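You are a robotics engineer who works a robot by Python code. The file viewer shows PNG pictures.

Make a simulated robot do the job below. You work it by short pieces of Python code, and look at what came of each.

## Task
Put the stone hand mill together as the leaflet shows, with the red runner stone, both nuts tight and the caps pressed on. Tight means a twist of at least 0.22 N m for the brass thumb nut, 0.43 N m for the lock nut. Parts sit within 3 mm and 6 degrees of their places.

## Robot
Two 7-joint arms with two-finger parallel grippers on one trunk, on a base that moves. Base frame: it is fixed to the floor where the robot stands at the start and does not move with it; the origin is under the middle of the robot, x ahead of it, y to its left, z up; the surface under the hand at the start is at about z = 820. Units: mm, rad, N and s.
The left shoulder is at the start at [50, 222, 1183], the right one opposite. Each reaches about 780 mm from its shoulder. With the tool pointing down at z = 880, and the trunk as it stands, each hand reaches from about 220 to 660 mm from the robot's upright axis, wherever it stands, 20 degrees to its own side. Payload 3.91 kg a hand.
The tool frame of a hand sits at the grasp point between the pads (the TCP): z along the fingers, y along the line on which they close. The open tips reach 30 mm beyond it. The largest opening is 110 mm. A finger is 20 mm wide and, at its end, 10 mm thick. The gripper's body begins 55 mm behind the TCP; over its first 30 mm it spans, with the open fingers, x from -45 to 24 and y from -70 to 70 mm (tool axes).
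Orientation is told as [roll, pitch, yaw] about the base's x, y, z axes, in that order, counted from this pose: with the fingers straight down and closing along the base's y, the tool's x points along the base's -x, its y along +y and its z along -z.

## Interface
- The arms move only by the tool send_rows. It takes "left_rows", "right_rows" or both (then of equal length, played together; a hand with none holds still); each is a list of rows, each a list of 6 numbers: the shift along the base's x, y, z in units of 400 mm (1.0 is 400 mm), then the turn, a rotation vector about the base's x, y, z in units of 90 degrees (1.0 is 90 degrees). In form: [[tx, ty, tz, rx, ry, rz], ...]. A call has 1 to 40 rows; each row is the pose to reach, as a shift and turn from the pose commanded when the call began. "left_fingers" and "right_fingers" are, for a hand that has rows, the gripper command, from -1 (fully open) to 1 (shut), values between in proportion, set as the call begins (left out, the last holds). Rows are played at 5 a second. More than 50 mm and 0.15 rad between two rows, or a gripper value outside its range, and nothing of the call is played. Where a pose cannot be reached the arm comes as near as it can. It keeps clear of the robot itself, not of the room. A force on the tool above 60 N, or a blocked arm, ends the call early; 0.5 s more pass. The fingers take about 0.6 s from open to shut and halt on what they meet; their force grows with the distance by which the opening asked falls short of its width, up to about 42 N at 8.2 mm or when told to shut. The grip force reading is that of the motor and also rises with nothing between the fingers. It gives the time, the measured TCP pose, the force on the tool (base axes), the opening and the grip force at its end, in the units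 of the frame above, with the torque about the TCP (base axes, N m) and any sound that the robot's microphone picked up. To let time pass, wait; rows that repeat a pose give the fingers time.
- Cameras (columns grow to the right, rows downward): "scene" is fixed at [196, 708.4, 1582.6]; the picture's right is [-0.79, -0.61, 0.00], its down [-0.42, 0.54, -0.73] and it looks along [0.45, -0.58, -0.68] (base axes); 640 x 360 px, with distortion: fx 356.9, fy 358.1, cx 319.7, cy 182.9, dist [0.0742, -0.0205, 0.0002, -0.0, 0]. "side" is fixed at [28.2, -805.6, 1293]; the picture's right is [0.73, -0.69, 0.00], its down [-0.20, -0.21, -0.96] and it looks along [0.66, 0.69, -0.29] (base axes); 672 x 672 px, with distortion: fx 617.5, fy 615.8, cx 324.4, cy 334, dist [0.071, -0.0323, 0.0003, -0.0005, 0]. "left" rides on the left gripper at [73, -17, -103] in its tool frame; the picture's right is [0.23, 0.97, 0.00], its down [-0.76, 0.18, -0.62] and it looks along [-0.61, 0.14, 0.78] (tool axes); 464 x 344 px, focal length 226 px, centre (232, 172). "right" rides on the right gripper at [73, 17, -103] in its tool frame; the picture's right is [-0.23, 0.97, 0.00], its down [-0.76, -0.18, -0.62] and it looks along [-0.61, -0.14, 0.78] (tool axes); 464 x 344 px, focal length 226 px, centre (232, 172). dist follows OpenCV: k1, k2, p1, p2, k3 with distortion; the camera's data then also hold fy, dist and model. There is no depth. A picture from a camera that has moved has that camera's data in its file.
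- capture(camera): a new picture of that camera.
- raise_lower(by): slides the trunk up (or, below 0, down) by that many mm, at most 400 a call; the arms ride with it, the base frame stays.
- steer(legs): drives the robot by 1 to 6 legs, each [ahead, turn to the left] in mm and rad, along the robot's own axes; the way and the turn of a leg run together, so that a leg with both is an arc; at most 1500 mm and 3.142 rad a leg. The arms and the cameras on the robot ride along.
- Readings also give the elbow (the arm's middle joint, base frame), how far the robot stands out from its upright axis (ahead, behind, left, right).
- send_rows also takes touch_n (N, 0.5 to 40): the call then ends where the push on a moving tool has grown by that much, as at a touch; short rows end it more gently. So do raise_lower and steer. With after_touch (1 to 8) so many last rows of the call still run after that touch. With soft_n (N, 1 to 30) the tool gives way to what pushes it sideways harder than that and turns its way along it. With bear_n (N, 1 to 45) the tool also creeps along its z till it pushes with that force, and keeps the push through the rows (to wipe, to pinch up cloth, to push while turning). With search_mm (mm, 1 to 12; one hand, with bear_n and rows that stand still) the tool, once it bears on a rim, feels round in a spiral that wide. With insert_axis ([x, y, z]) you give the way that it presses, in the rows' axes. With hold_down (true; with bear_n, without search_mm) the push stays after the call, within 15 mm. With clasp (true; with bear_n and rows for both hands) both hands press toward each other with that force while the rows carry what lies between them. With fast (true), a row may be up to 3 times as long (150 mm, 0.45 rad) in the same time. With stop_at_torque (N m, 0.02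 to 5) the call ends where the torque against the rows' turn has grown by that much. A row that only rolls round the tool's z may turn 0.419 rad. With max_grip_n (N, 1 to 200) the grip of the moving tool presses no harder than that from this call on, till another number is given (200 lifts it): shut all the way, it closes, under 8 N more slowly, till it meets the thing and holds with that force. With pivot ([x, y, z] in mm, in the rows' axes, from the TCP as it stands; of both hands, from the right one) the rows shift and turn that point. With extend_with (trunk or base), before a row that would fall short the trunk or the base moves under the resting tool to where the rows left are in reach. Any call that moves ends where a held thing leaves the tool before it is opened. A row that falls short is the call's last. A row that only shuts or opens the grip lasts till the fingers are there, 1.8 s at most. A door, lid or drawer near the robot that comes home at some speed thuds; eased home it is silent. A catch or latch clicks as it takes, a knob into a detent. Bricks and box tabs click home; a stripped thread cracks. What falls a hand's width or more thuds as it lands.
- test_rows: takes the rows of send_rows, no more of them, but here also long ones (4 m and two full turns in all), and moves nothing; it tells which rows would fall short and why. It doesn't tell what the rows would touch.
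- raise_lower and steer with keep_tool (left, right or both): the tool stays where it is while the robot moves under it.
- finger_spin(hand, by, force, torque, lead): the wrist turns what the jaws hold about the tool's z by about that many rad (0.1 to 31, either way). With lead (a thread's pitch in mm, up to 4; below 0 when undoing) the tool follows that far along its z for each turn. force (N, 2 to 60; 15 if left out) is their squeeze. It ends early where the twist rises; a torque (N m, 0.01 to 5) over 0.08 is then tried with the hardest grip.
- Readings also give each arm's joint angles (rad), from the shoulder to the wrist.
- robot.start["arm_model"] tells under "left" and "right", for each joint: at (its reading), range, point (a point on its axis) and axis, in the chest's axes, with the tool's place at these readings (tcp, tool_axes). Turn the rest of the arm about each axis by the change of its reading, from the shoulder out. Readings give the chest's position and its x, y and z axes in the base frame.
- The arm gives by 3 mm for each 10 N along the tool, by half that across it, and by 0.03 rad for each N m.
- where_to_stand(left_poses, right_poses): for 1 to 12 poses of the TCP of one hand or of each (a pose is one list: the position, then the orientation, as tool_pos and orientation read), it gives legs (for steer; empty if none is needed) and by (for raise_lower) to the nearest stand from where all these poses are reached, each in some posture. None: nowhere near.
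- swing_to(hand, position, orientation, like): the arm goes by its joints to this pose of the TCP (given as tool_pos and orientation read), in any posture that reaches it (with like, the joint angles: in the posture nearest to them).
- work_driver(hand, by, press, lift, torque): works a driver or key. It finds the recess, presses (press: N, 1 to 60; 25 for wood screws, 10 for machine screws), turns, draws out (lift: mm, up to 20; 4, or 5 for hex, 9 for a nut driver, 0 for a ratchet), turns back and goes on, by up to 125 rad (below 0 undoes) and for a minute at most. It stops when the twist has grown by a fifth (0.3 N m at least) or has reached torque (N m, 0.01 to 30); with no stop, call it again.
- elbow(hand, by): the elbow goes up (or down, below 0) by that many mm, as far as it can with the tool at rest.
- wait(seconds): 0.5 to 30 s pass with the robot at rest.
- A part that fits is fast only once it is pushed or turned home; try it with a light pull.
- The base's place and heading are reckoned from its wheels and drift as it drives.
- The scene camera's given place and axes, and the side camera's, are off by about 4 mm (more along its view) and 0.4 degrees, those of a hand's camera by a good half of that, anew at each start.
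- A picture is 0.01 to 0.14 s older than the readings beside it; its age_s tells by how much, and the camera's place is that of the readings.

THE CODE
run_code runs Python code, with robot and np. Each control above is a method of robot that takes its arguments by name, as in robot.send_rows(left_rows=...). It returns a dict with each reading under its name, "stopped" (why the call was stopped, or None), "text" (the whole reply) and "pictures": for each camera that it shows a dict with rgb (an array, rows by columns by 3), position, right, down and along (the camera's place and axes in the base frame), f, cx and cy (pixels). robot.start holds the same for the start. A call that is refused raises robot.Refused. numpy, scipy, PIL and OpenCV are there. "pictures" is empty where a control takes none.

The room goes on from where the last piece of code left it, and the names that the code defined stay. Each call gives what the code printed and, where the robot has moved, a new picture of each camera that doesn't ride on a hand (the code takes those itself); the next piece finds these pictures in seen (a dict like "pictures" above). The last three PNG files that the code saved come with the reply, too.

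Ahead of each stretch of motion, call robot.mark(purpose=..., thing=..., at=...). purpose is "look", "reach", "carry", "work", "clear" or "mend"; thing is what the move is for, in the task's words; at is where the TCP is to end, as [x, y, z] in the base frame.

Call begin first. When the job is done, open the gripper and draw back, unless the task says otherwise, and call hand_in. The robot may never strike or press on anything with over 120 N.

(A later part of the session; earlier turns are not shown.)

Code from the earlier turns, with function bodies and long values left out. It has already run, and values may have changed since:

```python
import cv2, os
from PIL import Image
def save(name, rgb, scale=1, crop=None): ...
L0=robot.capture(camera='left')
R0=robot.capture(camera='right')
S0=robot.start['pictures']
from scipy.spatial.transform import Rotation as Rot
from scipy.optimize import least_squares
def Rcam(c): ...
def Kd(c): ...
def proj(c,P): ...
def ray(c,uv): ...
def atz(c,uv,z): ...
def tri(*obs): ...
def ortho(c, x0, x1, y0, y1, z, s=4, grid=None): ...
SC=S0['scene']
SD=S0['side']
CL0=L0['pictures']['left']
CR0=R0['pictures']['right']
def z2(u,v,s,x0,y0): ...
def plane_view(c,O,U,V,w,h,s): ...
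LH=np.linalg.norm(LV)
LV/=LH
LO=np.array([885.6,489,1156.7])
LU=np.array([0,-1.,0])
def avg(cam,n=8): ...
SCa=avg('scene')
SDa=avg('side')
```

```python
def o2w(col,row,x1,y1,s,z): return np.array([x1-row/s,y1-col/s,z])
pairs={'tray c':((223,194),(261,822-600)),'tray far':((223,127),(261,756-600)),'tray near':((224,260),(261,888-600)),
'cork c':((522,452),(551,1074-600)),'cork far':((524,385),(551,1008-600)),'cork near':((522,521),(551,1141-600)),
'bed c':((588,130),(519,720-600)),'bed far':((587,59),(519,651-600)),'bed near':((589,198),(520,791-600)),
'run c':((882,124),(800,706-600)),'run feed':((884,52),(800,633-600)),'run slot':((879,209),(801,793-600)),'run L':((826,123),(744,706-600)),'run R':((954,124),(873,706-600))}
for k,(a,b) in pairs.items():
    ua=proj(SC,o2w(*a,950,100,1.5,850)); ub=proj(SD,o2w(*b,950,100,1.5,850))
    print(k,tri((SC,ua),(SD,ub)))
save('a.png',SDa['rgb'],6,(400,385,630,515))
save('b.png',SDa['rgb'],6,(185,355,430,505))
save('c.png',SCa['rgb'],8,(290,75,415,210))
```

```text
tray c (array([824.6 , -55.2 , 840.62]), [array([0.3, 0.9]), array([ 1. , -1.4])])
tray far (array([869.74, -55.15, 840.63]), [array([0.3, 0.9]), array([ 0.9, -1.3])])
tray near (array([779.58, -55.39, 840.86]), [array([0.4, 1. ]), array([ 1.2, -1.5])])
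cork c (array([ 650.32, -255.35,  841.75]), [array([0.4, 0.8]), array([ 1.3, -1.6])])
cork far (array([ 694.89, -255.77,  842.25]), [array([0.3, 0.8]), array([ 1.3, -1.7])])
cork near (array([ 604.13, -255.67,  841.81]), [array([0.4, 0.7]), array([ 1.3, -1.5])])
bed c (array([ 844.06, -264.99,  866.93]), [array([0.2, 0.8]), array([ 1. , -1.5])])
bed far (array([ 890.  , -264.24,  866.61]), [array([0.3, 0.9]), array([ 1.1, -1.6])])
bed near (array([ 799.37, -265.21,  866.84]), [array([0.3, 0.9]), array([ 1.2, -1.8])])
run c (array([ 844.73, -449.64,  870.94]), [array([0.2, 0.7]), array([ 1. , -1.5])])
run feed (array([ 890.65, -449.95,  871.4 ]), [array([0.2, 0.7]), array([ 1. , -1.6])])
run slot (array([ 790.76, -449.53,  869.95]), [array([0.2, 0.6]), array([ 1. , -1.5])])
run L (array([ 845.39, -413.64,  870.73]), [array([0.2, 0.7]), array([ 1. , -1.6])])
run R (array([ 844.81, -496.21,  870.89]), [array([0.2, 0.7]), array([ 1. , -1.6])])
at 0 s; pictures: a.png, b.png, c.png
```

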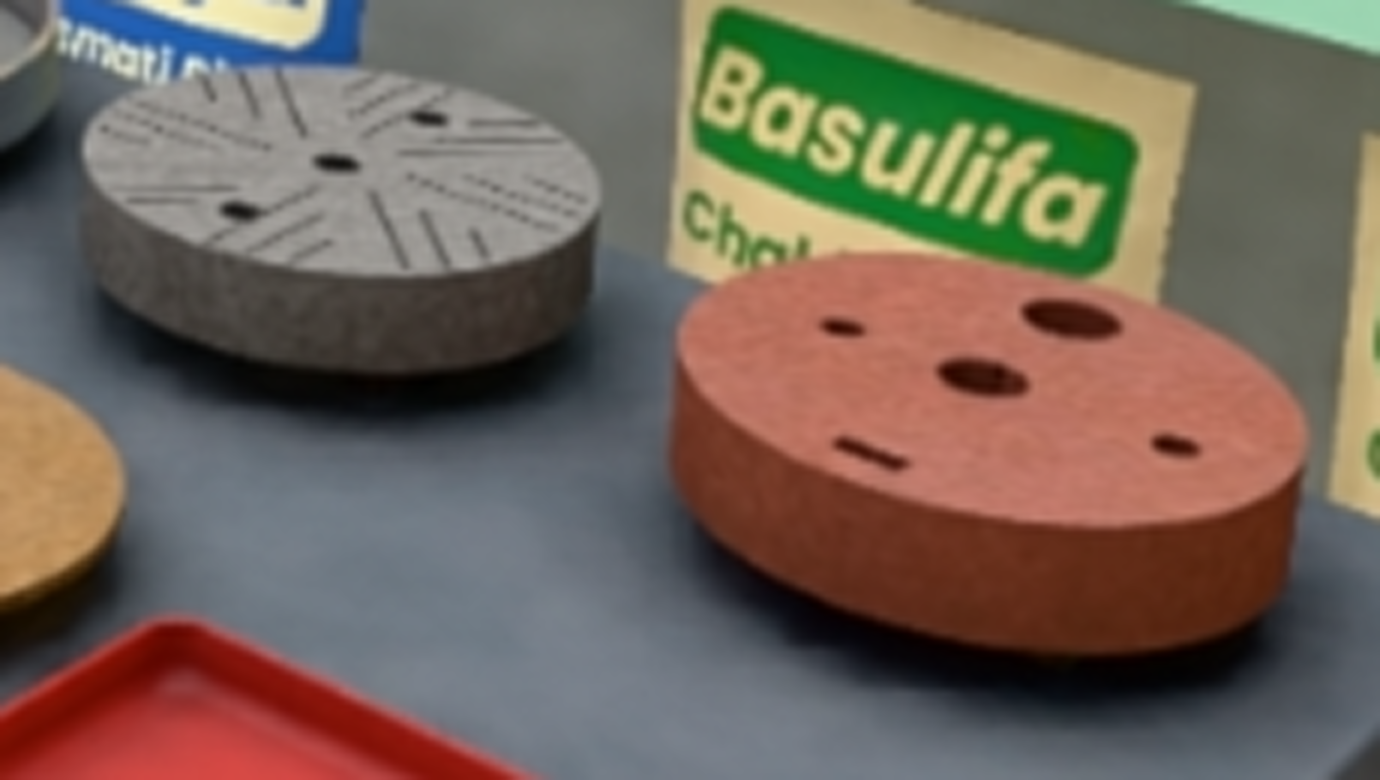

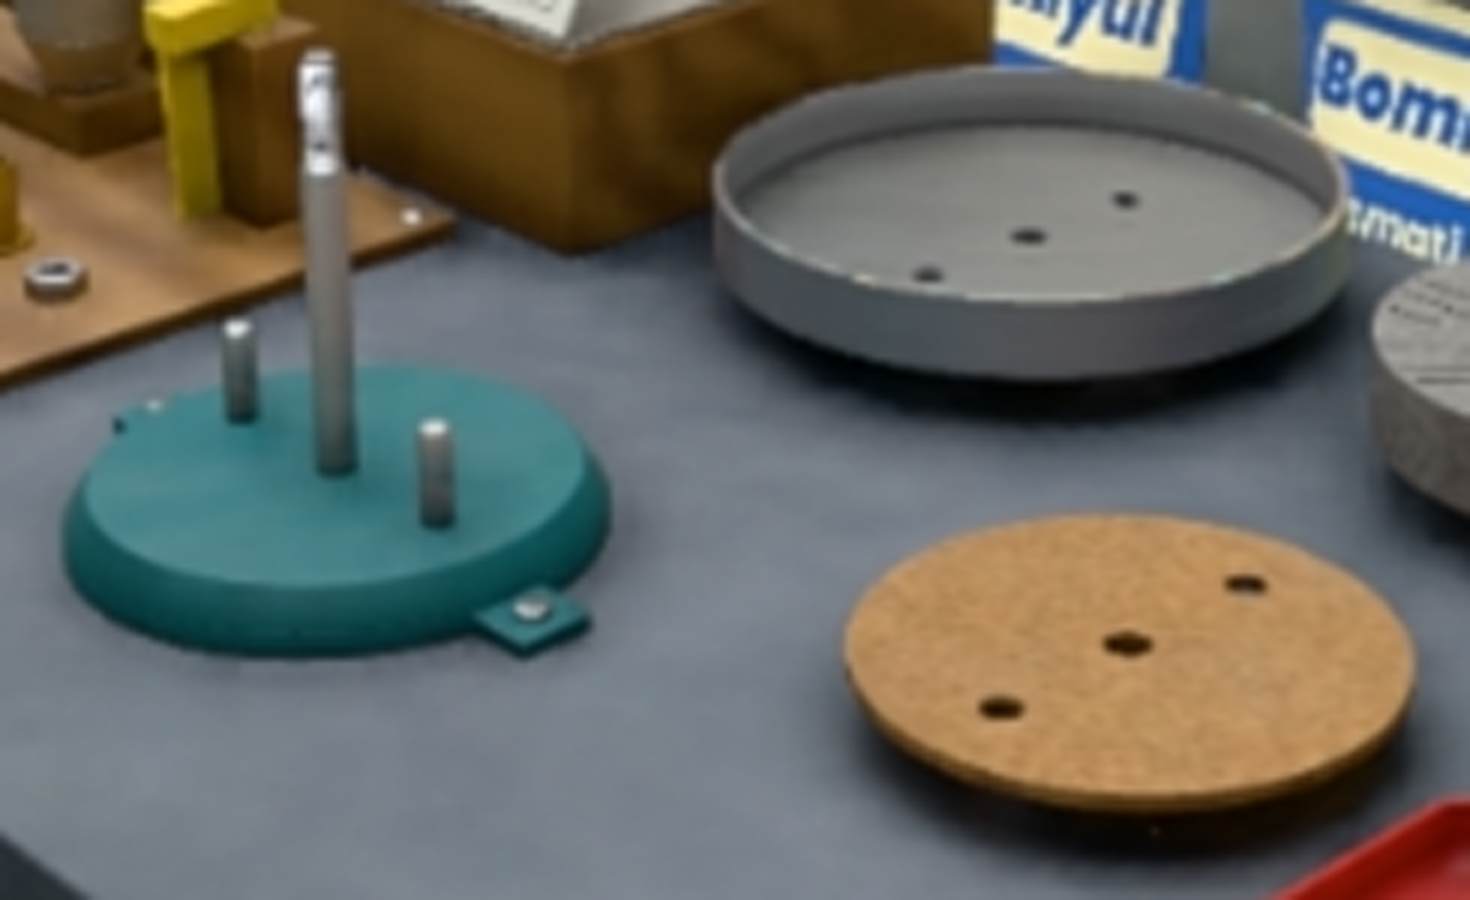

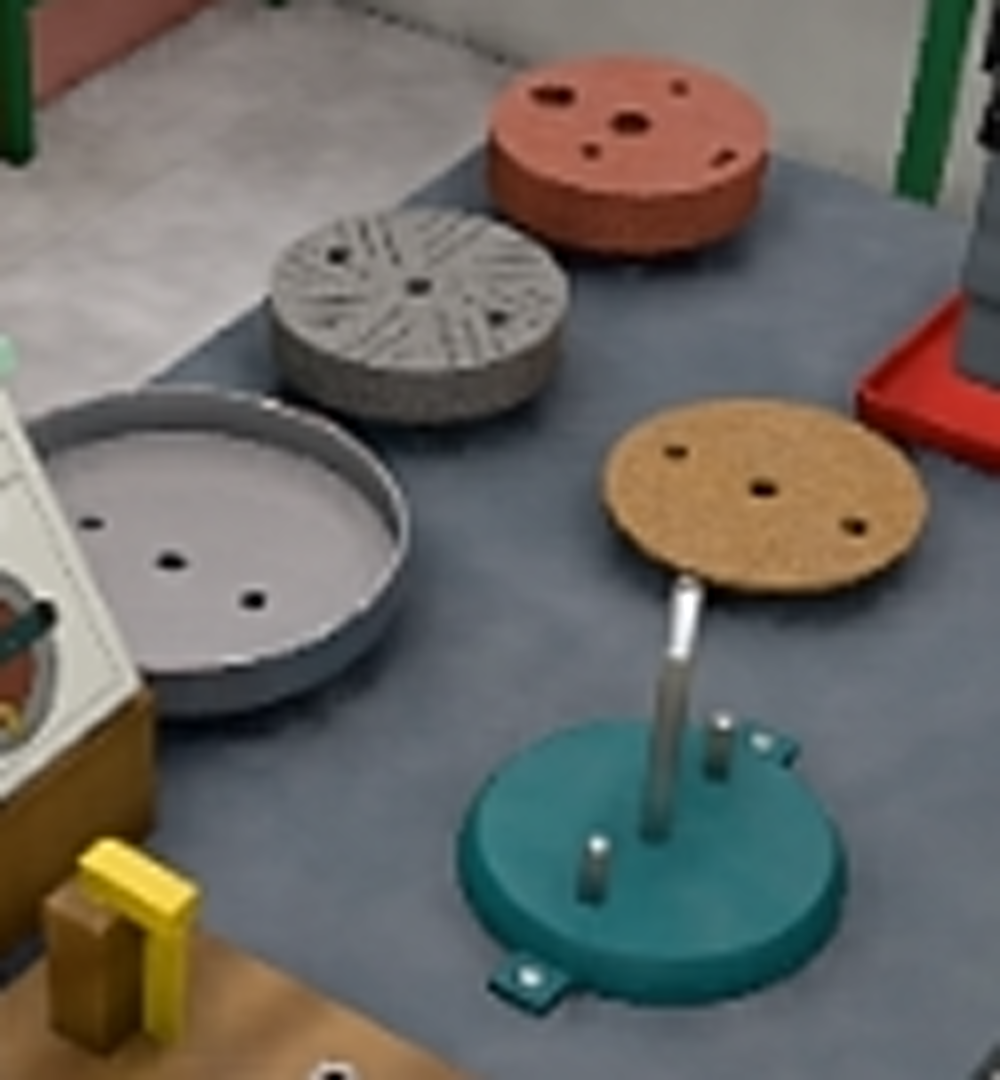

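```python
save('a.png',SCa['rgb'],4,(400,0,640,360))
save('b.png',SDa['rgb'],2,(0,340,672,672))
def atx(c,uv,x):
    v=ray(c,uv); return c['position']+v*((x-c['position'][0])/v[0])
def aty(c,uv,y):
    v=ray(c,uv); return c['position']+v*((y-c['position'][1])/v[1])
print('leg foot scene',atz(SC,(421,258),0))
print('side shelf corner', [aty(SD,(155,581),y) for y in (440,460,480)],[aty(SD,(228,543),y) for y in (440,460,480)])
print('table corners', atz(SD,(657,482),820), atz(SD,(27,381),820))
print('left cam feet',atz(CL0,(260,61),0), atz(CL0,(60,10),0), atz(CL0,(31,17),0))
print([aty(CL0,(39,62),y) for y in (-500,-520,-540)],[aty(CL0,(252,110),y) for y in (440,460,480)])
for z in (100,200,300,400,500,600):
    print(z,atz(SC,(475,310),z),atz(SC,(455,350),z),atz(SC,(505,352),z))
save('c.png',np.rot90(CL0['rgb'],2).copy(),3,(0,110,464,344))
```

```text
leg foot scene [ 462.89 -509.04    0.  ]
side shelf corner [array([624.71, 440.  , 242.74]), array([634.28, 460.  , 225.88]), array([643.86, 480.  , 209.02])] [array([843.14, 440.  , 242.63]), array([856.23, 460.  , 225.76]), array([869.31, 480.  , 208.9 ])]
table corners [ 934.2  -549.22  820.  ] [413.34 495.3  820.  ]
left cam feet [458.47 477.96   0.  ] [ 460.47 -505.27    0.  ] [ 521.29 -646.83    0.  ]
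[array([ 637.16, -500.  ,  233.65]), array([ 648.19, -520.  ,  205.78]), array([ 659.21, -540.  ,  177.9 ])] [array([575.9 , 440.  , 390.57]), array([618.31, 460.  , 283.57]), array([660.72, 480.  , 176.57])]
100 [ 144.53 -328.75  100.  ] [ 147.17 -112.52  100.  ] [  -8.18 -228.65  100.  ]
200 [ 148.  -258.8  200. ] [150.46 -57.15 200.  ] [   5.59 -165.45  200.  ]
300 [ 151.48 -188.84  300.  ] [153.76  -1.78 300.  ] [  19.36 -102.25  300.  ]
400 [ 154.95 -118.89  400.  ] [157.05  53.59 400.  ] [ 33.13 -39.04 400.  ]
500 [158.42 -48.93 500.  ] [160.34 108.96 500.  ] [ 46.9   24.16 500.  ]
600 [161.89  21.02 600.  ] [163.64 164.33 600.  ] [ 60.68  87.36 600.  ]
at 0 s; pictures: a.png, b.png, c.png
```

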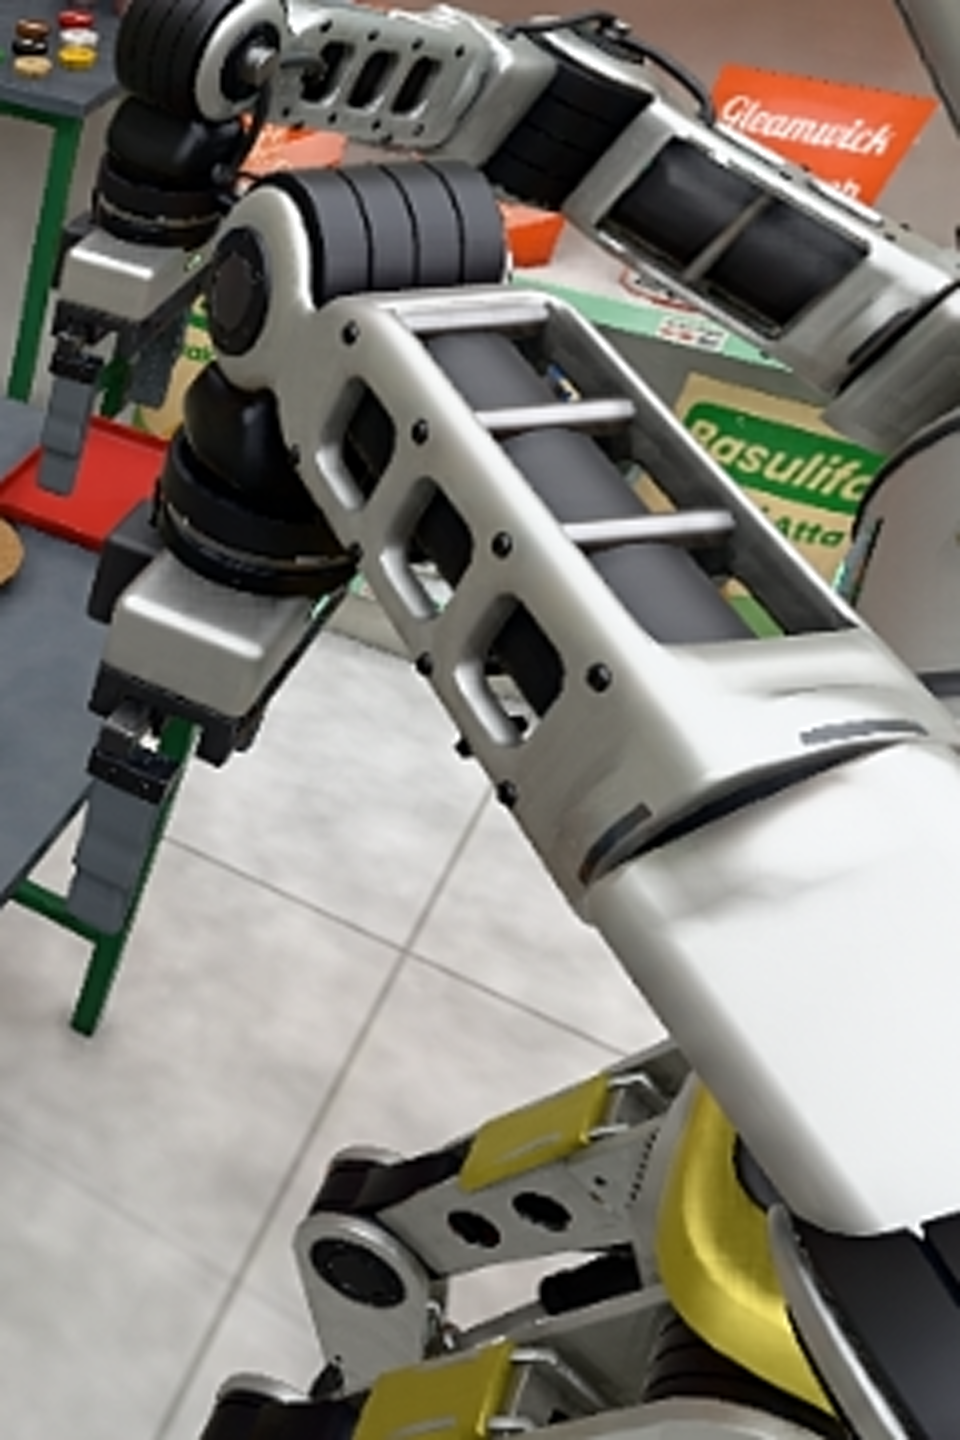

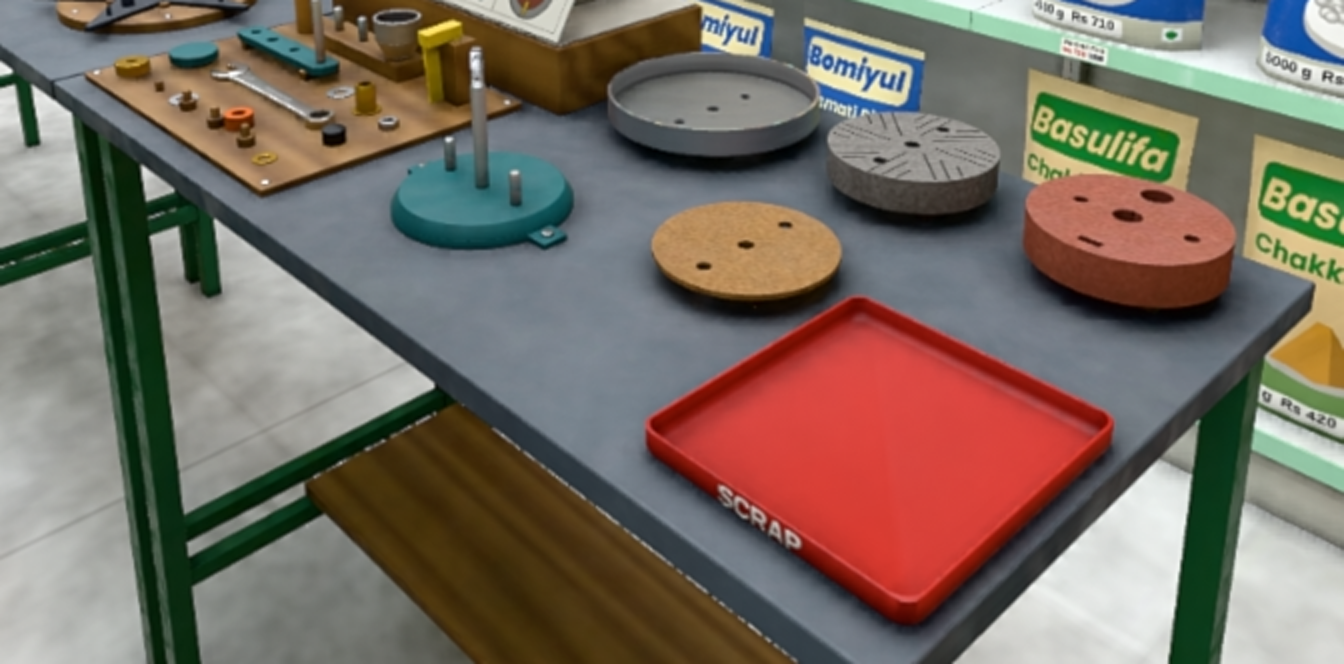

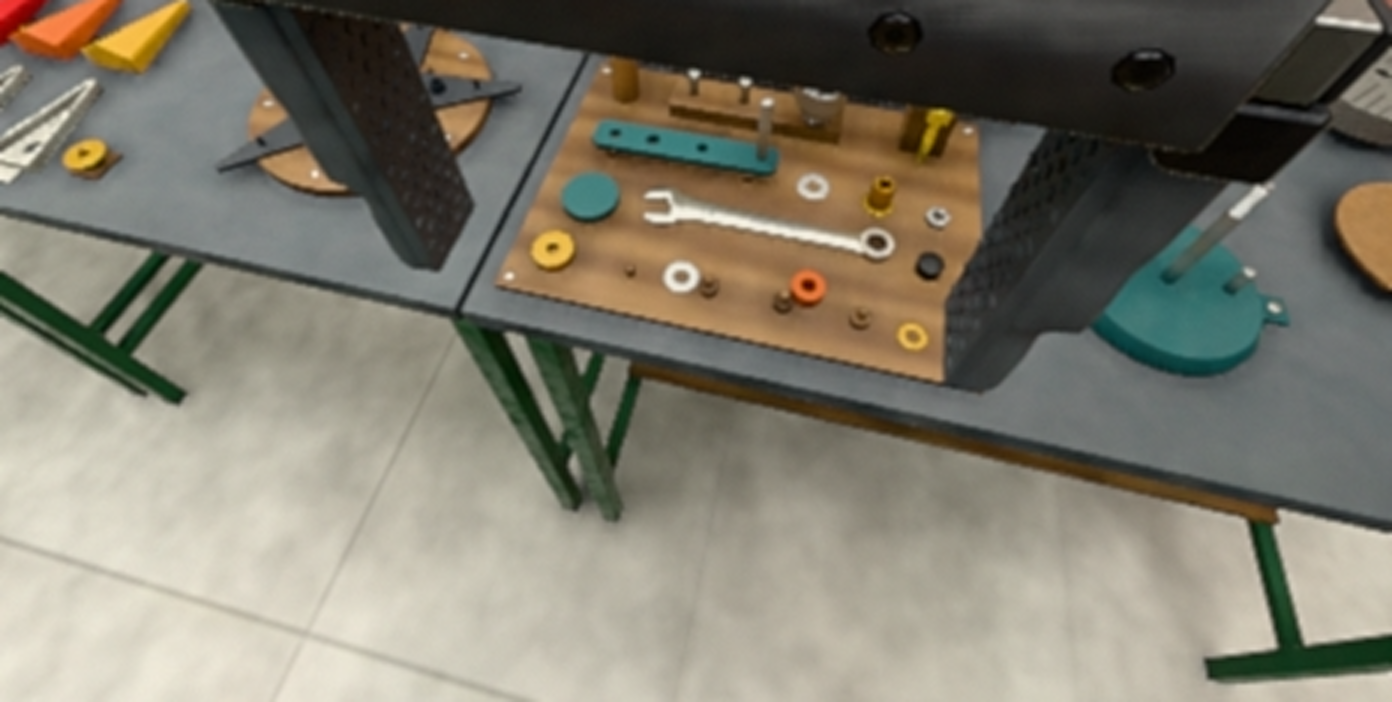

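```python
for y in (-40,0,40,80):
    print(y,[aty(SC,p,y) for p in [(565,305),(568,283),(573,270),(572,330),(613,135)]])
R00=np.diag([-1.,1,-1])
def o2R(o): return Rot.from_euler('xyz',o).as_matrix()@R00
def R2o(R): return Rot.from_matrix(R@R00.T).as_euler('xyz')
def Rz(d): return Rot.from_euler('z',d,degrees=True).as_matrix()
def Ry(d): return Rot.from_euler('y',d,degrees=True).as_matrix()
def Rx(d): return Rot.from_euler('x',d,degrees=True).as_matrix()
def pose6(p,R): return [float(v) for v in p]+[float(v) for v in R2o(R)]
def vgrip(c,az,tau,w,r=70.):
    # hand at azimuth az (deg) from disc centre c (z = height of the finger tips' inner corners), tips leaning inward by tau
    R=Rz(az-180)@Ry(-tau)@R00
    rc=np.sqrt(r*r-(w/2)**2)
    con=np.array(c,float)+rc*np.array([np.cos(np.radians(az)),np.sin(np.radians(az)),0])
    return con-R@np.array([-10,0,30.]),R
print(vgrip((0,0,0),90,10,50))
for name,c in [('bed',(844,-265,848)),('run',(845,-450,850)),('tray',(825,-55,850)),('cork',(650,-255,836))]:
    for a in (0,-20,20):
        l=vgrip(c,90+a,10,50); r=vgrip(c,-90+a,10,50)
        try:
            res=robot.where_to_stand(left_poses=[pose6(*l)],right_poses=[pose6(*r)])
            print(name,a,res['text'] if res else None)
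        except robot.Refused as e: print(name,a,'refused',e)
```

```text
-40 [array([ -0.81, -40.  , 730.76]), array([ 23.33, -40.  , 806.45]), array([ 32.07, -40.  , 852.65]), array([-45.98, -40.  , 656.99]), array([ 115.41,  -40.  , 1196.05])]
0 [array([  9.71,   0.  , 776.29]), array([ 32.56,   0.  , 847.94]), array([ 40.83,   0.  , 891.66]), array([-33.05,   0.  , 706.46]), array([ 119.72,    0.  , 1216.71])]
40 [array([ 20.23,  40.  , 821.82]), array([ 41.79,  40.  , 889.42]), array([ 49.59,  40.  , 930.68]), array([-20.11,  40.  , 755.93]), array([ 124.02,   40.  , 1237.37])]
80 [array([ 30.74,  80.  , 867.35]), array([ 51.02,  80.  , 930.9 ]), array([ 58.35,  80.  , 969.69]), array([ -7.18,  80.  , 805.4 ]), array([ 128.33,   80.  , 1258.03])]
(array([ 0.  , 80.44, 27.81]), array([[-0.  ,  1.  ,  0.  ],
       [ 0.98,  0.  , -0.17],
       [-0.17,  0.  , -0.98]]))
bed 0 legs: [[0.0, -0.644], [375.0, 0.0], [0.0, 0.644]]
by: -100.0
bed -20 legs: [[0.0, -0.124], [1209.3, 0.0], [0.0, 0.124]]
by: 0.0
bed 20 legs: [[0.0, -0.244], [1236.9, 0.0], [0.0, 0.244]]
by: 0.0
run 0 legs: [[0.0, -0.244], [1236.9, 0.0], [0.0, 0.506]]
by: -100.0
run -20 legs: [[0.0, -0.244], [1236.9, 0.0], [0.0, 0.244]]
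by: 0.0
run 20 legs: [[0.0, -0.244], [1236.9, 0.0], [0.0, 0.506]]
by: -100.0
tray 0 legs: [[0.0, -0.244], [309.2, 0.0], [0.0, 0.244]]
by: -100.0
tray -20 legs: [[0.0, -0.244], [309.2, 0.0], [0.0, 0.244]]
by: -100.0
tray 20 legs: [[0.0, -0.244], [309.2, 0.0], [0.0, 0.244]]
by: -100.0
cork 0 legs: [[0.0, -0.588], [270.4, 0.0], [0.0, 0.588]]
by: 0.0
cork -20 legs: [[0.0, -0.244], [309.2, 0.0], [0.0, 0.244]]
by: 0.0
cork 20 legs: [[0.0, -0.321], [237.2, 0.0], [0.0, 0.321]]
by: 0.0
at 0 s; pictures: scene, side
```

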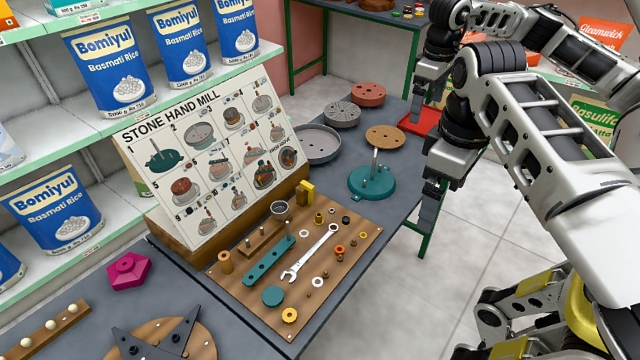

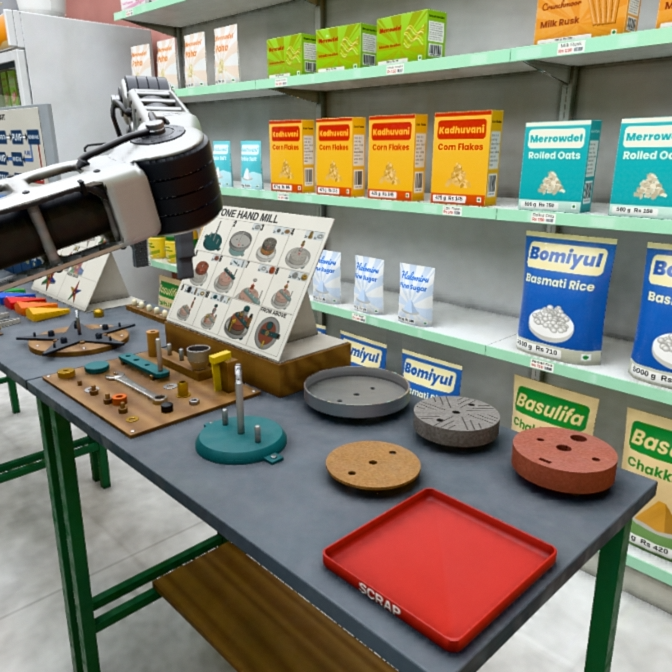

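```python
AM=robot.start['arm_model']
def fk(hand,q,full=False):
    m=AM[hand]; R=np.eye(3); t=np.zeros(3); pts=[]
    for i in range(7):
        a=np.array(m['axis'][i]); a=a/np.linalg.norm(a); p=np.array(m['point'][i])
        pts.append(R@p+t)
        Ri=Rot.from_rotvec(a*(q[i]-m['at'][i])).as_matrix()
        t=R@(p-Ri@p)+t; R=R@Ri
    P=R@np.array(m['tcp'])+t; RR=R@np.array(m['tool_axes']).T
    return (P,RR,np.array(pts)) if full else (P,RR)
def chestT(st):  # st=(x,y,heading deg,z)
    return np.array([st[0],st[1],st[3]],float),Rz(st[2])
def ik(hand,P,R,st,q0,elbow_dz=None,wq=0.3):
    c,Rc=chestT(st); Pl=Rc.T@(np.array(P)-c); Rl=Rc.T@R
    rg=np.array(AM[hand]['range']); q0=np.clip(q0,rg[:,0]+0.03,rg[:,1]-0.03)
    def f(q):
        p,r,pts=fk(hand,q,True)
        e=[(p-Pl),200*Rot.from_matrix(r@Rl.T).as_rotvec(),wq*(q-q0)]
        if elbow_dz is not None: e.append([0.02*(pts[3][2]-elbow_dz)])
        return np.concatenate(e)
    s=least_squares(f,q0,bounds=(rg[:,0]+0.02,rg[:,1]-0.02))
    p,r,pts=fk(hand,s.x,True)
    return s.x,np.linalg.norm(p-Pl),np.degrees(np.linalg.norm(Rot.from_matrix(r@Rl.T).as_rotvec())),Rc@pts[3]+c
QF={'left':np.array([1.2,0.7,-1.0,1.3,1.8,-1.5,0.]),'right':np.array([1.2,0.7,-1.0,1.3,1.8,-1.5,0.])}
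def show(name,hand,P,R,st,q0=None,dz=None):
    q,e,a,el=ik(hand,P,R,st,QF[hand] if q0 is None else q0,dz); print(f'{name:12s}{hand:6s} q={q} err={e:.1f} {a:.1f} elbow={el.round(0)}'); return q
A=(190,-140,0,1133)
show('tray pick','right',(727,-55,880),Rz(-90)@R00,A); show('tray place','right',(568,-135,880),R00,A); show('tray above','right',(568,-135,1010),R00,A)
def both(name,c,psi,half,tau,w,st):
    for h,s in (('left',-1),('right',1)):
        show(name,h,*vgrip(c,psi+180+s*half,tau,w),st)
both('cork pick',(650,-255,835),-45,90,10,60,A); both('cork above',(568,-37,970),45,90,10,60,A); both('cork place',(568,-37,846),45,90,10,60,A)
B=(280,-150,-15,1100); both('bed pick',(844,-265,853),-40,80,25,80,B); both('bed lift',(800,-245,990),-40,80,25,80,B)
C=(120,-150,15,1100); both('bed above',(568,-37,990),50,80,25,80,C); both('bed place',(568,-37,862),50,80,25,80,C)
E=(275,-190,-25,1100); both('run pick',(845,-450,855),-25,75,30,80,E)
Image.fromarray(ortho(CR0,480,660,-130,60,840,5,10)).save('a.png')
save('b.png',CR0['rgb'],6,(290,10,464,170))
save('c.png',CR0['rgb'],5,(30,120,200,250))
```

```text
tray pick   right  q=[ 1.39 -0.34 -1.39  0.46  1.28 -1.53  2.36] err=0.0 0.0 elbow=[ 511. -246. 1088.]
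tray place  right  q=[ 1.17  0.24 -1.34  1.76  1.21 -1.76  1.44] err=0.0 0.0 elbow=[ 512. -414. 1023.]
tray above  right  q=[ 1.53  0.23 -1.3   1.76  1.58 -1.83  1.52] err=0.0 0.0 elbow=[ 534. -412. 1126.]
cork pick   left   q=[ 1.34 -0.11 -1.42  0.76  1.46 -1.51 -1.51] err=0.0 0.0 elbow=[ 526.   29. 1069.]
cork pick   right  q=[ 1.04  0.88 -1.22  2.03  1.19 -1.48  0.3 ] err=0.0 0.0 elbow=[ 420. -579. 1034.]
cork above  left   q=[ 1.3   0.92 -1.06  2.37  1.57 -1.75  0.61] err=0.0 0.0 elbow=[ 430.  308. 1091.]
cork above  right  q=[ 1.49  0.1  -1.28  1.37  1.59 -1.75 -1.08] err=0.0 0.0 elbow=[ 537. -373. 1114.]
cork place  left   q=[ 0.96  0.95 -1.21  2.35  1.13 -1.55  0.52] err=0.0 0.0 elbow=[ 398.  314. 1031.]
cork place  right  q=[ 1.3   0.12 -1.44  1.36  1.44 -1.54 -1.14] err=0.0 0.0 elbow=[ 528. -379. 1055.]
bed pick    left   q=[ 1.36  0.23 -1.18  0.63  1.61 -1.56 -1.47] err=0.0 0.0 elbow=[ 678.   25. 1047.]
bed pick    right  q=[ 1.23  0.42 -1.25  1.51  1.22 -1.28  0.05] err=0.0 0.0 elbow=[ 499. -548. 1012.]
bed lift    left   q=[ 1.5   0.42 -1.08  1.06  1.69 -1.77 -1.14] err=0.0 0.0 elbow=[ 682.   80. 1089.]
bed lift    right  q=[ 1.46  0.44 -1.14  1.7   1.4  -1.54  0.25] err=0.0 0.0 elbow=[ 509. -555. 1077.]
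bed above   left   q=[ 1.41  0.57 -1.09  2.08  1.37 -1.64  0.64] err=0.0 0.0 elbow=[ 324.  284. 1068.]
bed above   right  q=[ 1.45  0.42 -1.06  1.29  1.74 -1.8  -1.08] err=0.0 0.0 elbow=[ 522. -381. 1076.]
bed place   left   q=[ 1.08  0.61 -1.19  2.11  1.02 -1.48  0.58] err=0.0 0.0 elbow=[291. 286. 986.]
bed place   right  q=[ 1.24  0.46 -1.17  1.32  1.63 -1.58 -1.2 ] err=0.0 0.0 elbow=[ 509. -395. 1018.]
run pick    left   q=[ 1.27  0.36 -1.16  0.97  1.54 -1.28 -0.8 ] err=0.0 0.0 elbow=[ 700.  -48. 1024.]
run pick    right  q=[ 1.28  0.33 -1.17  0.97  1.53 -1.27 -0.79] err=0.0 0.0 elbow=[ 444. -602. 1024.]
at 0 s; pictures: a.png, b.png, c.png
```

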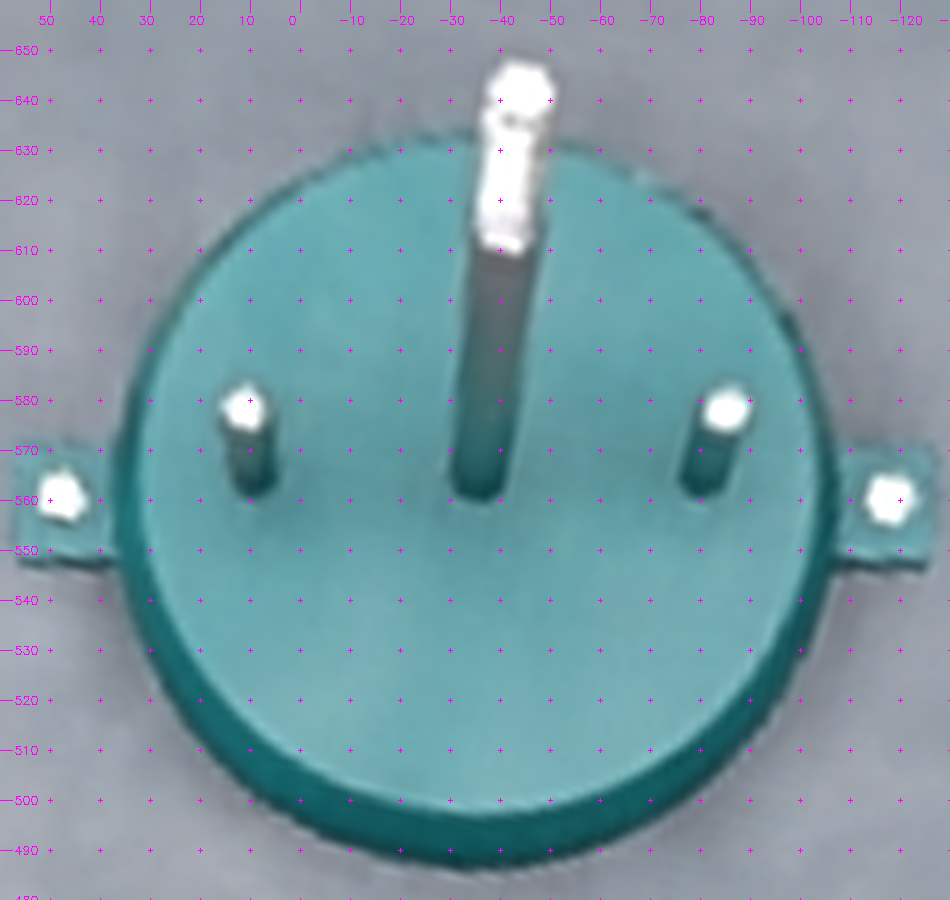

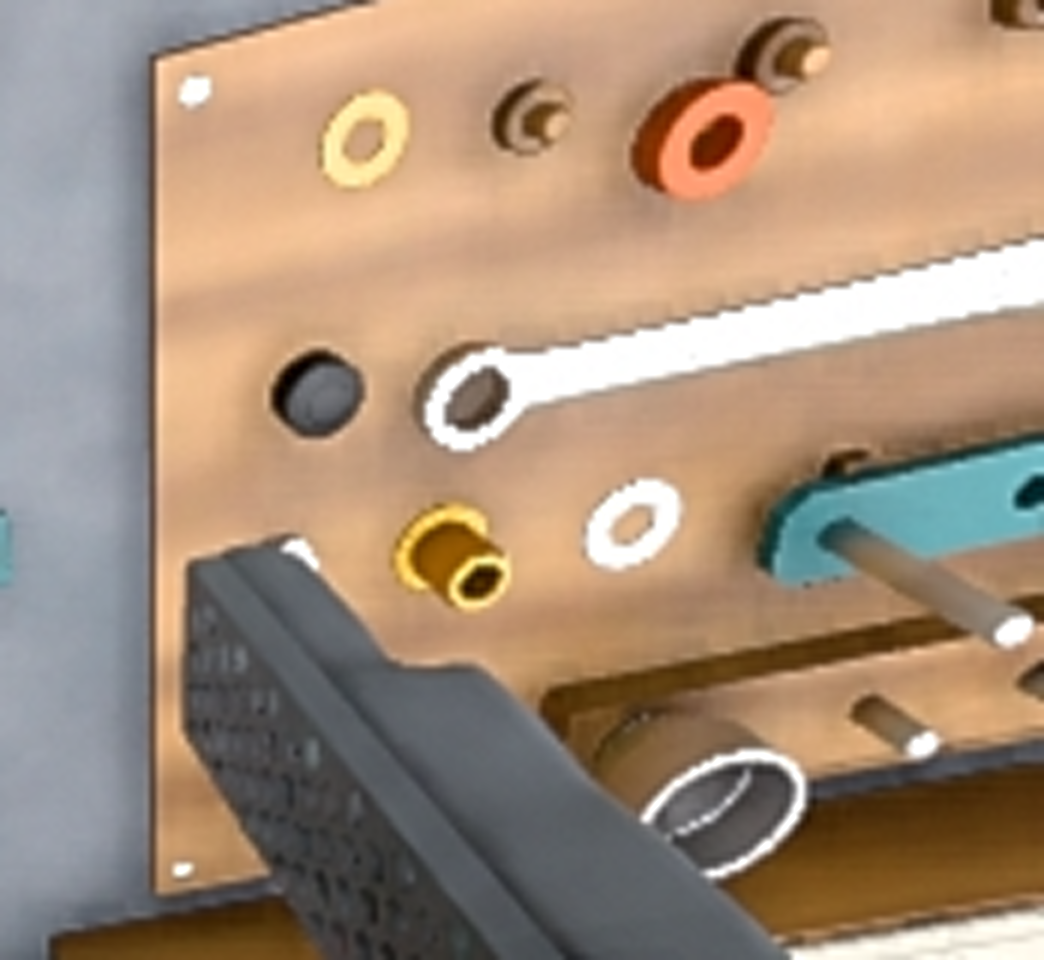

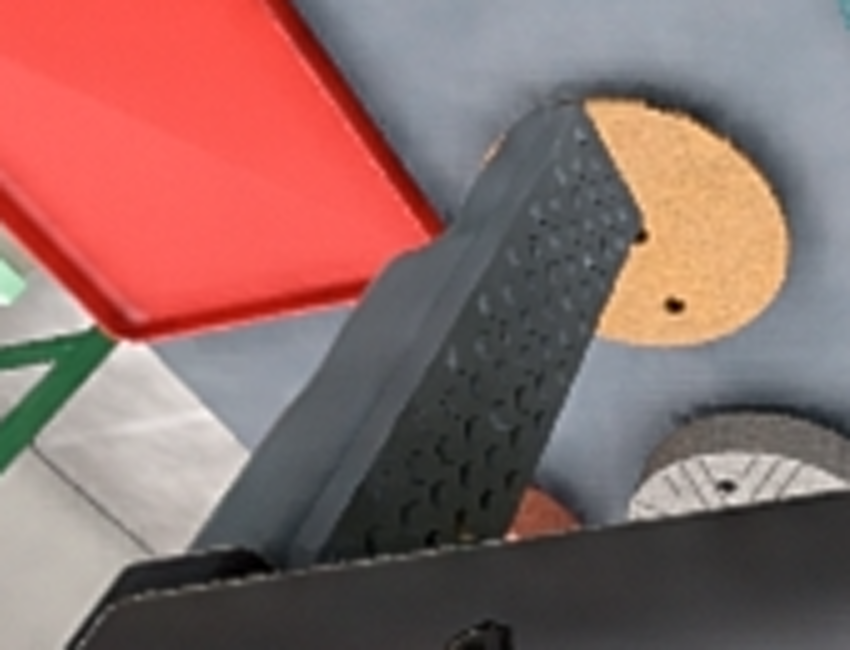

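```python
from scipy.ndimage import map_coordinates, gaussian_filter1d, gaussian_filter
IM={}; OBS=[]; PTS={}; STANDS={0:np.zeros(3)}; CUR=0
DELTA={k:np.zeros(6) for k in ('scene','side','left','right')}
def corr(rec,delta=None,st=None):
    c=dict(rec); d=DELTA[rec['cam']] if delta is None else delta
    R=Rcam(rec); p=np.array(rec['position'],float)+R.T@d[:3]; R=Rot.from_rotvec(d[3:]).as_matrix()@R
    if rec['cam'] in('left','right'):
        s=STANDS[rec['stand']] if st is None else st
        Q=Rot.from_rotvec([0,0,s[2]]).as_matrix(); o=np.array([568,-37,0.])
        p=Q@(p-o)+o+np.array([s[0],s[1],0]); R=R@Q.T
    c['position']=p; c['right'],c['down'],c['along']=R; return c
def addim(name,cam,pic):
    r=dict(pic); r['cam']=cam; r['stand']=CUR; IM[name]=r; return r
def C_(name): return corr(IM[name])
def snap(name,cam,n=3):
    return addim(name,cam,avg(cam,n))
addim('sc0','scene',SCa); addim('sd0','side',SDa); snap('l0','left',6); snap('r0','right',6)
def samp(c,P):
    uv=proj(c,P); im=c['rgb'].astype(np.float32)
    return np.stack([map_coordinates(im[...,k],[uv[...,1],uv[...,0]],order=3,mode='nearest') for k in range(3)],-1)
def circ(c,P,r,band=3.,arc=None,it=3,fixr=False,sign=0,n=72):
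    # circle edge fit in the horizontal plane through P
    P=np.array(P,float)
    th=np.linspace(0,2*np.pi,n,endpoint=False) if arc is None else np.radians(np.concatenate([np.linspace(a,b,max(6,int(n*(b-a)/360))) for a,b in (arc if np.ndim(arc)==2 else [arc])]))
    D=np.stack([np.cos(th),np.sin(th),0*th],-1)
    for k in range(it):
        b=band if k==0 else max(band*0.6,min(band,1.5))
        rs=r+np.linspace(-b,b,41); rs=rs[rs>0.2]
        S=samp(c,P+D[:,None]*rs[None,:,None]); G=np.gradient(gaussian_filter1d(S,1.0,axis=1),axis=1)
        g=np.linalg.norm(G,axis=-1) if sign==0 else np.maximum(sign*G.sum(-1),0)
        j=g.argmax(1); ok=(j>0)&(j<len(rs)-1); jj=np.clip(j,1,len(rs)-2); i=np.arange(len(th))
        den=g[i,jj-1]-2*g[i,jj]+g[i,jj+1]; off=np.where(den<0,0.5*(g[i,jj-1]-g[i,jj+1])/np.where(den<0,den,-1),0)
        re=rs[jj]+off*(rs[1]-rs[0]); E=(P+D*re[:,None])[ok]
        if ok.sum()<5: return P,r,9.
        s=least_squares(lambda x:np.hypot(E[:,0]-x[0],E[:,1]-x[1])-(r if fixr else x[2]),[P[0],P[1],r],loss='cauchy',f_scale=0.25)
        P=np.array([s.x[0],s.x[1],P[2]]); r=r if fixr else s.x[2]
    return P,r,float(np.median(np.abs(s.fun)))
def thumb(c,P,h,circles=(),label='',px=150):
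    im=ortho(c,P[0]-h,P[0]+h,P[1]-h,P[1]+h,P[2],px/(2*h))[:px,:px].copy(); s=px/(2*h)
    im=cv2.copyMakeBorder(im,0,px-im.shape[0],0,px-im.shape[1],cv2.BORDER_CONSTANT)
    for Q,r in circles:
        cx,cy=(P[1]+h-Q[1])*s,(P[0]+h-Q[0])*s
        for a in np.arange(0,6.28,6.283/24): cv2.circle(im,(int(round((cx+r*s*np.cos(a))*8)),int(round((cy+r*s*np.sin(a))*8))),6,(255,0,255),-1,cv2.LINE_AA,3)
    cv2.putText(im,label,(2,12),0,0.4,(0,255,0),1,cv2.LINE_AA); return im
def sheet(ims,name,cols=8):
    if not ims: return
    ims=list(ims)+[np.zeros_like(ims[0])]*((-len(ims))%cols)
    Image.fromarray(np.vstack([np.hstack(ims[i:i+cols]) for i in range(0,len(ims),cols)])).save(name)
def blob(c,P,r,sign,search=7.):
    # matched filter for a small round spot in the plane through P
    s=4; h=search+2.2*r+2
    im=ortho(c,P[0]-h,P[0]+h,P[1]-h,P[1]+h,P[2],s).astype(np.float32).mean(-1)*sign
    f=gaussian_filter(im,r*s*0.6)-gaussian_filter(im,r*s*1.0)
    yy,xx=np.mgrid[:f.shape[0],:f.shape[1]]; f2=np.where(np.hypot(yy-h*s,xx-h*s)<=search*s,f,-1e9)
    i,j=np.unravel_index(f2.argmax(),f.shape)
    di=0.5*(f[i-1,j]-f[i+1,j])/(f[i-1,j]-2*f[i,j]+f[i+1,j]); dj=0.5*(f[i,j-1]-f[i,j+1])/(f[i,j-1]-2*f[i,j]+f[i,j+1])
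    return np.array([P[0]+h-(i+np.clip(di,-1,1))/s,P[1]+h-(j+np.clip(dj,-1,1))/s,P[2]])
FE={ # name: (approx, r, kind)
's1':((452,114,827),3.5,1),'s2':((452,480,827),3.5,1),'s3':((711,114,827),3.5,1),'s4':((711,480,827),3.5,1),
'tL':((567,48,826),4,1),'tR':((567,-120,826),4,1),'dL':((566,10,868),3.5,1),'dR':((566,-81,868),3.5,1),
'tray_c':((824,-55,840),5.5,-1),'tray_f':((869,-55,840),5,-1),'tray_n':((779,-55,840),5,-1),
'cork_c':((650,-255,841),6,-1),'cork_f':((695,-255,841),5.5,-1),'cork_n':((605,-255,841),5.5,-1),
'bed_c':((844,-265,866),6,-1),'bed_f':((889,-265,866),5.5,-1),'bed_n':((799,-265,866),5.5,-1),
'run_c':((845,-450,870),10,-1),'run_f':((890,-450,870),11,-1),'run_L':((845,-414,870),5,-1),'run_R':((845,-496,870),5,-1),
'wA':((603,253,828),6,-1),'wB':((485,345,828),6,-1),'wC':((474,160,828),5,-1),'orange':((494,243,840),6,-1),'thumb':((485,445,838),5,-1),
'ck1':((611,443,849),5,-1),'ck0':((611,407,849),6,-1),'ck2':((611,361,849),5,-1),'bush':((597,192,856),6,-1),'grip':((678,449,885),5,-1),'post':((611,301,915),3.5,1),'nut':((597,143,832),5,-1)}
for k in FE: PTS[k]=np.array(FE[k][0],float)
def detect(name,keys,search=7.,add=True,out=None):
    c=C_(name); ims=[]; res={}
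    for k in keys:
        Q=blob(c,PTS[k],FE[k][1],FE[k][2],search); res[k]=Q
        ims.append(thumb(c,Q,max(14,FE[k][1]*2),[(Q,FE[k][1])],name+' '+k,130))
        if add: setobs(name,k,proj(c,Q))
    return ims
def setobs(name,k,uv,sig=None):
    global OBS
    OBS=[o for o in OBS if not(o[0]==name and o[1]==k)]+[(name,k,np.array(uv),sig or 0.3)]
def delobs(name,*ks):
    global OBS
    OBS=[o for o in OBS if not(o[0]==name and o[1] in ks)]
ims=detect('sc0',list(FE),9); sheet(ims,'a.png',10)
ims=detect('sd0',[k for k in FE if k not in('s4','wB')],9); sheet(ims,'b.png',10)
ims=detect('r0',['s1','s3','tL','tR','dL','dR','tray_c','tray_n','cork_f','bed_n','wA','wC','orange','bush','post'],9)+detect('l0',['s1','s2','s3','s4','tR','dR','wA','wB','wC','orange','thumb','ck1','ck0','ck2','bush','post','nut'],9); sheet(ims,'c.png',10)
```

```text
at 0 s; pictures: a.png, b.png, c.png
```

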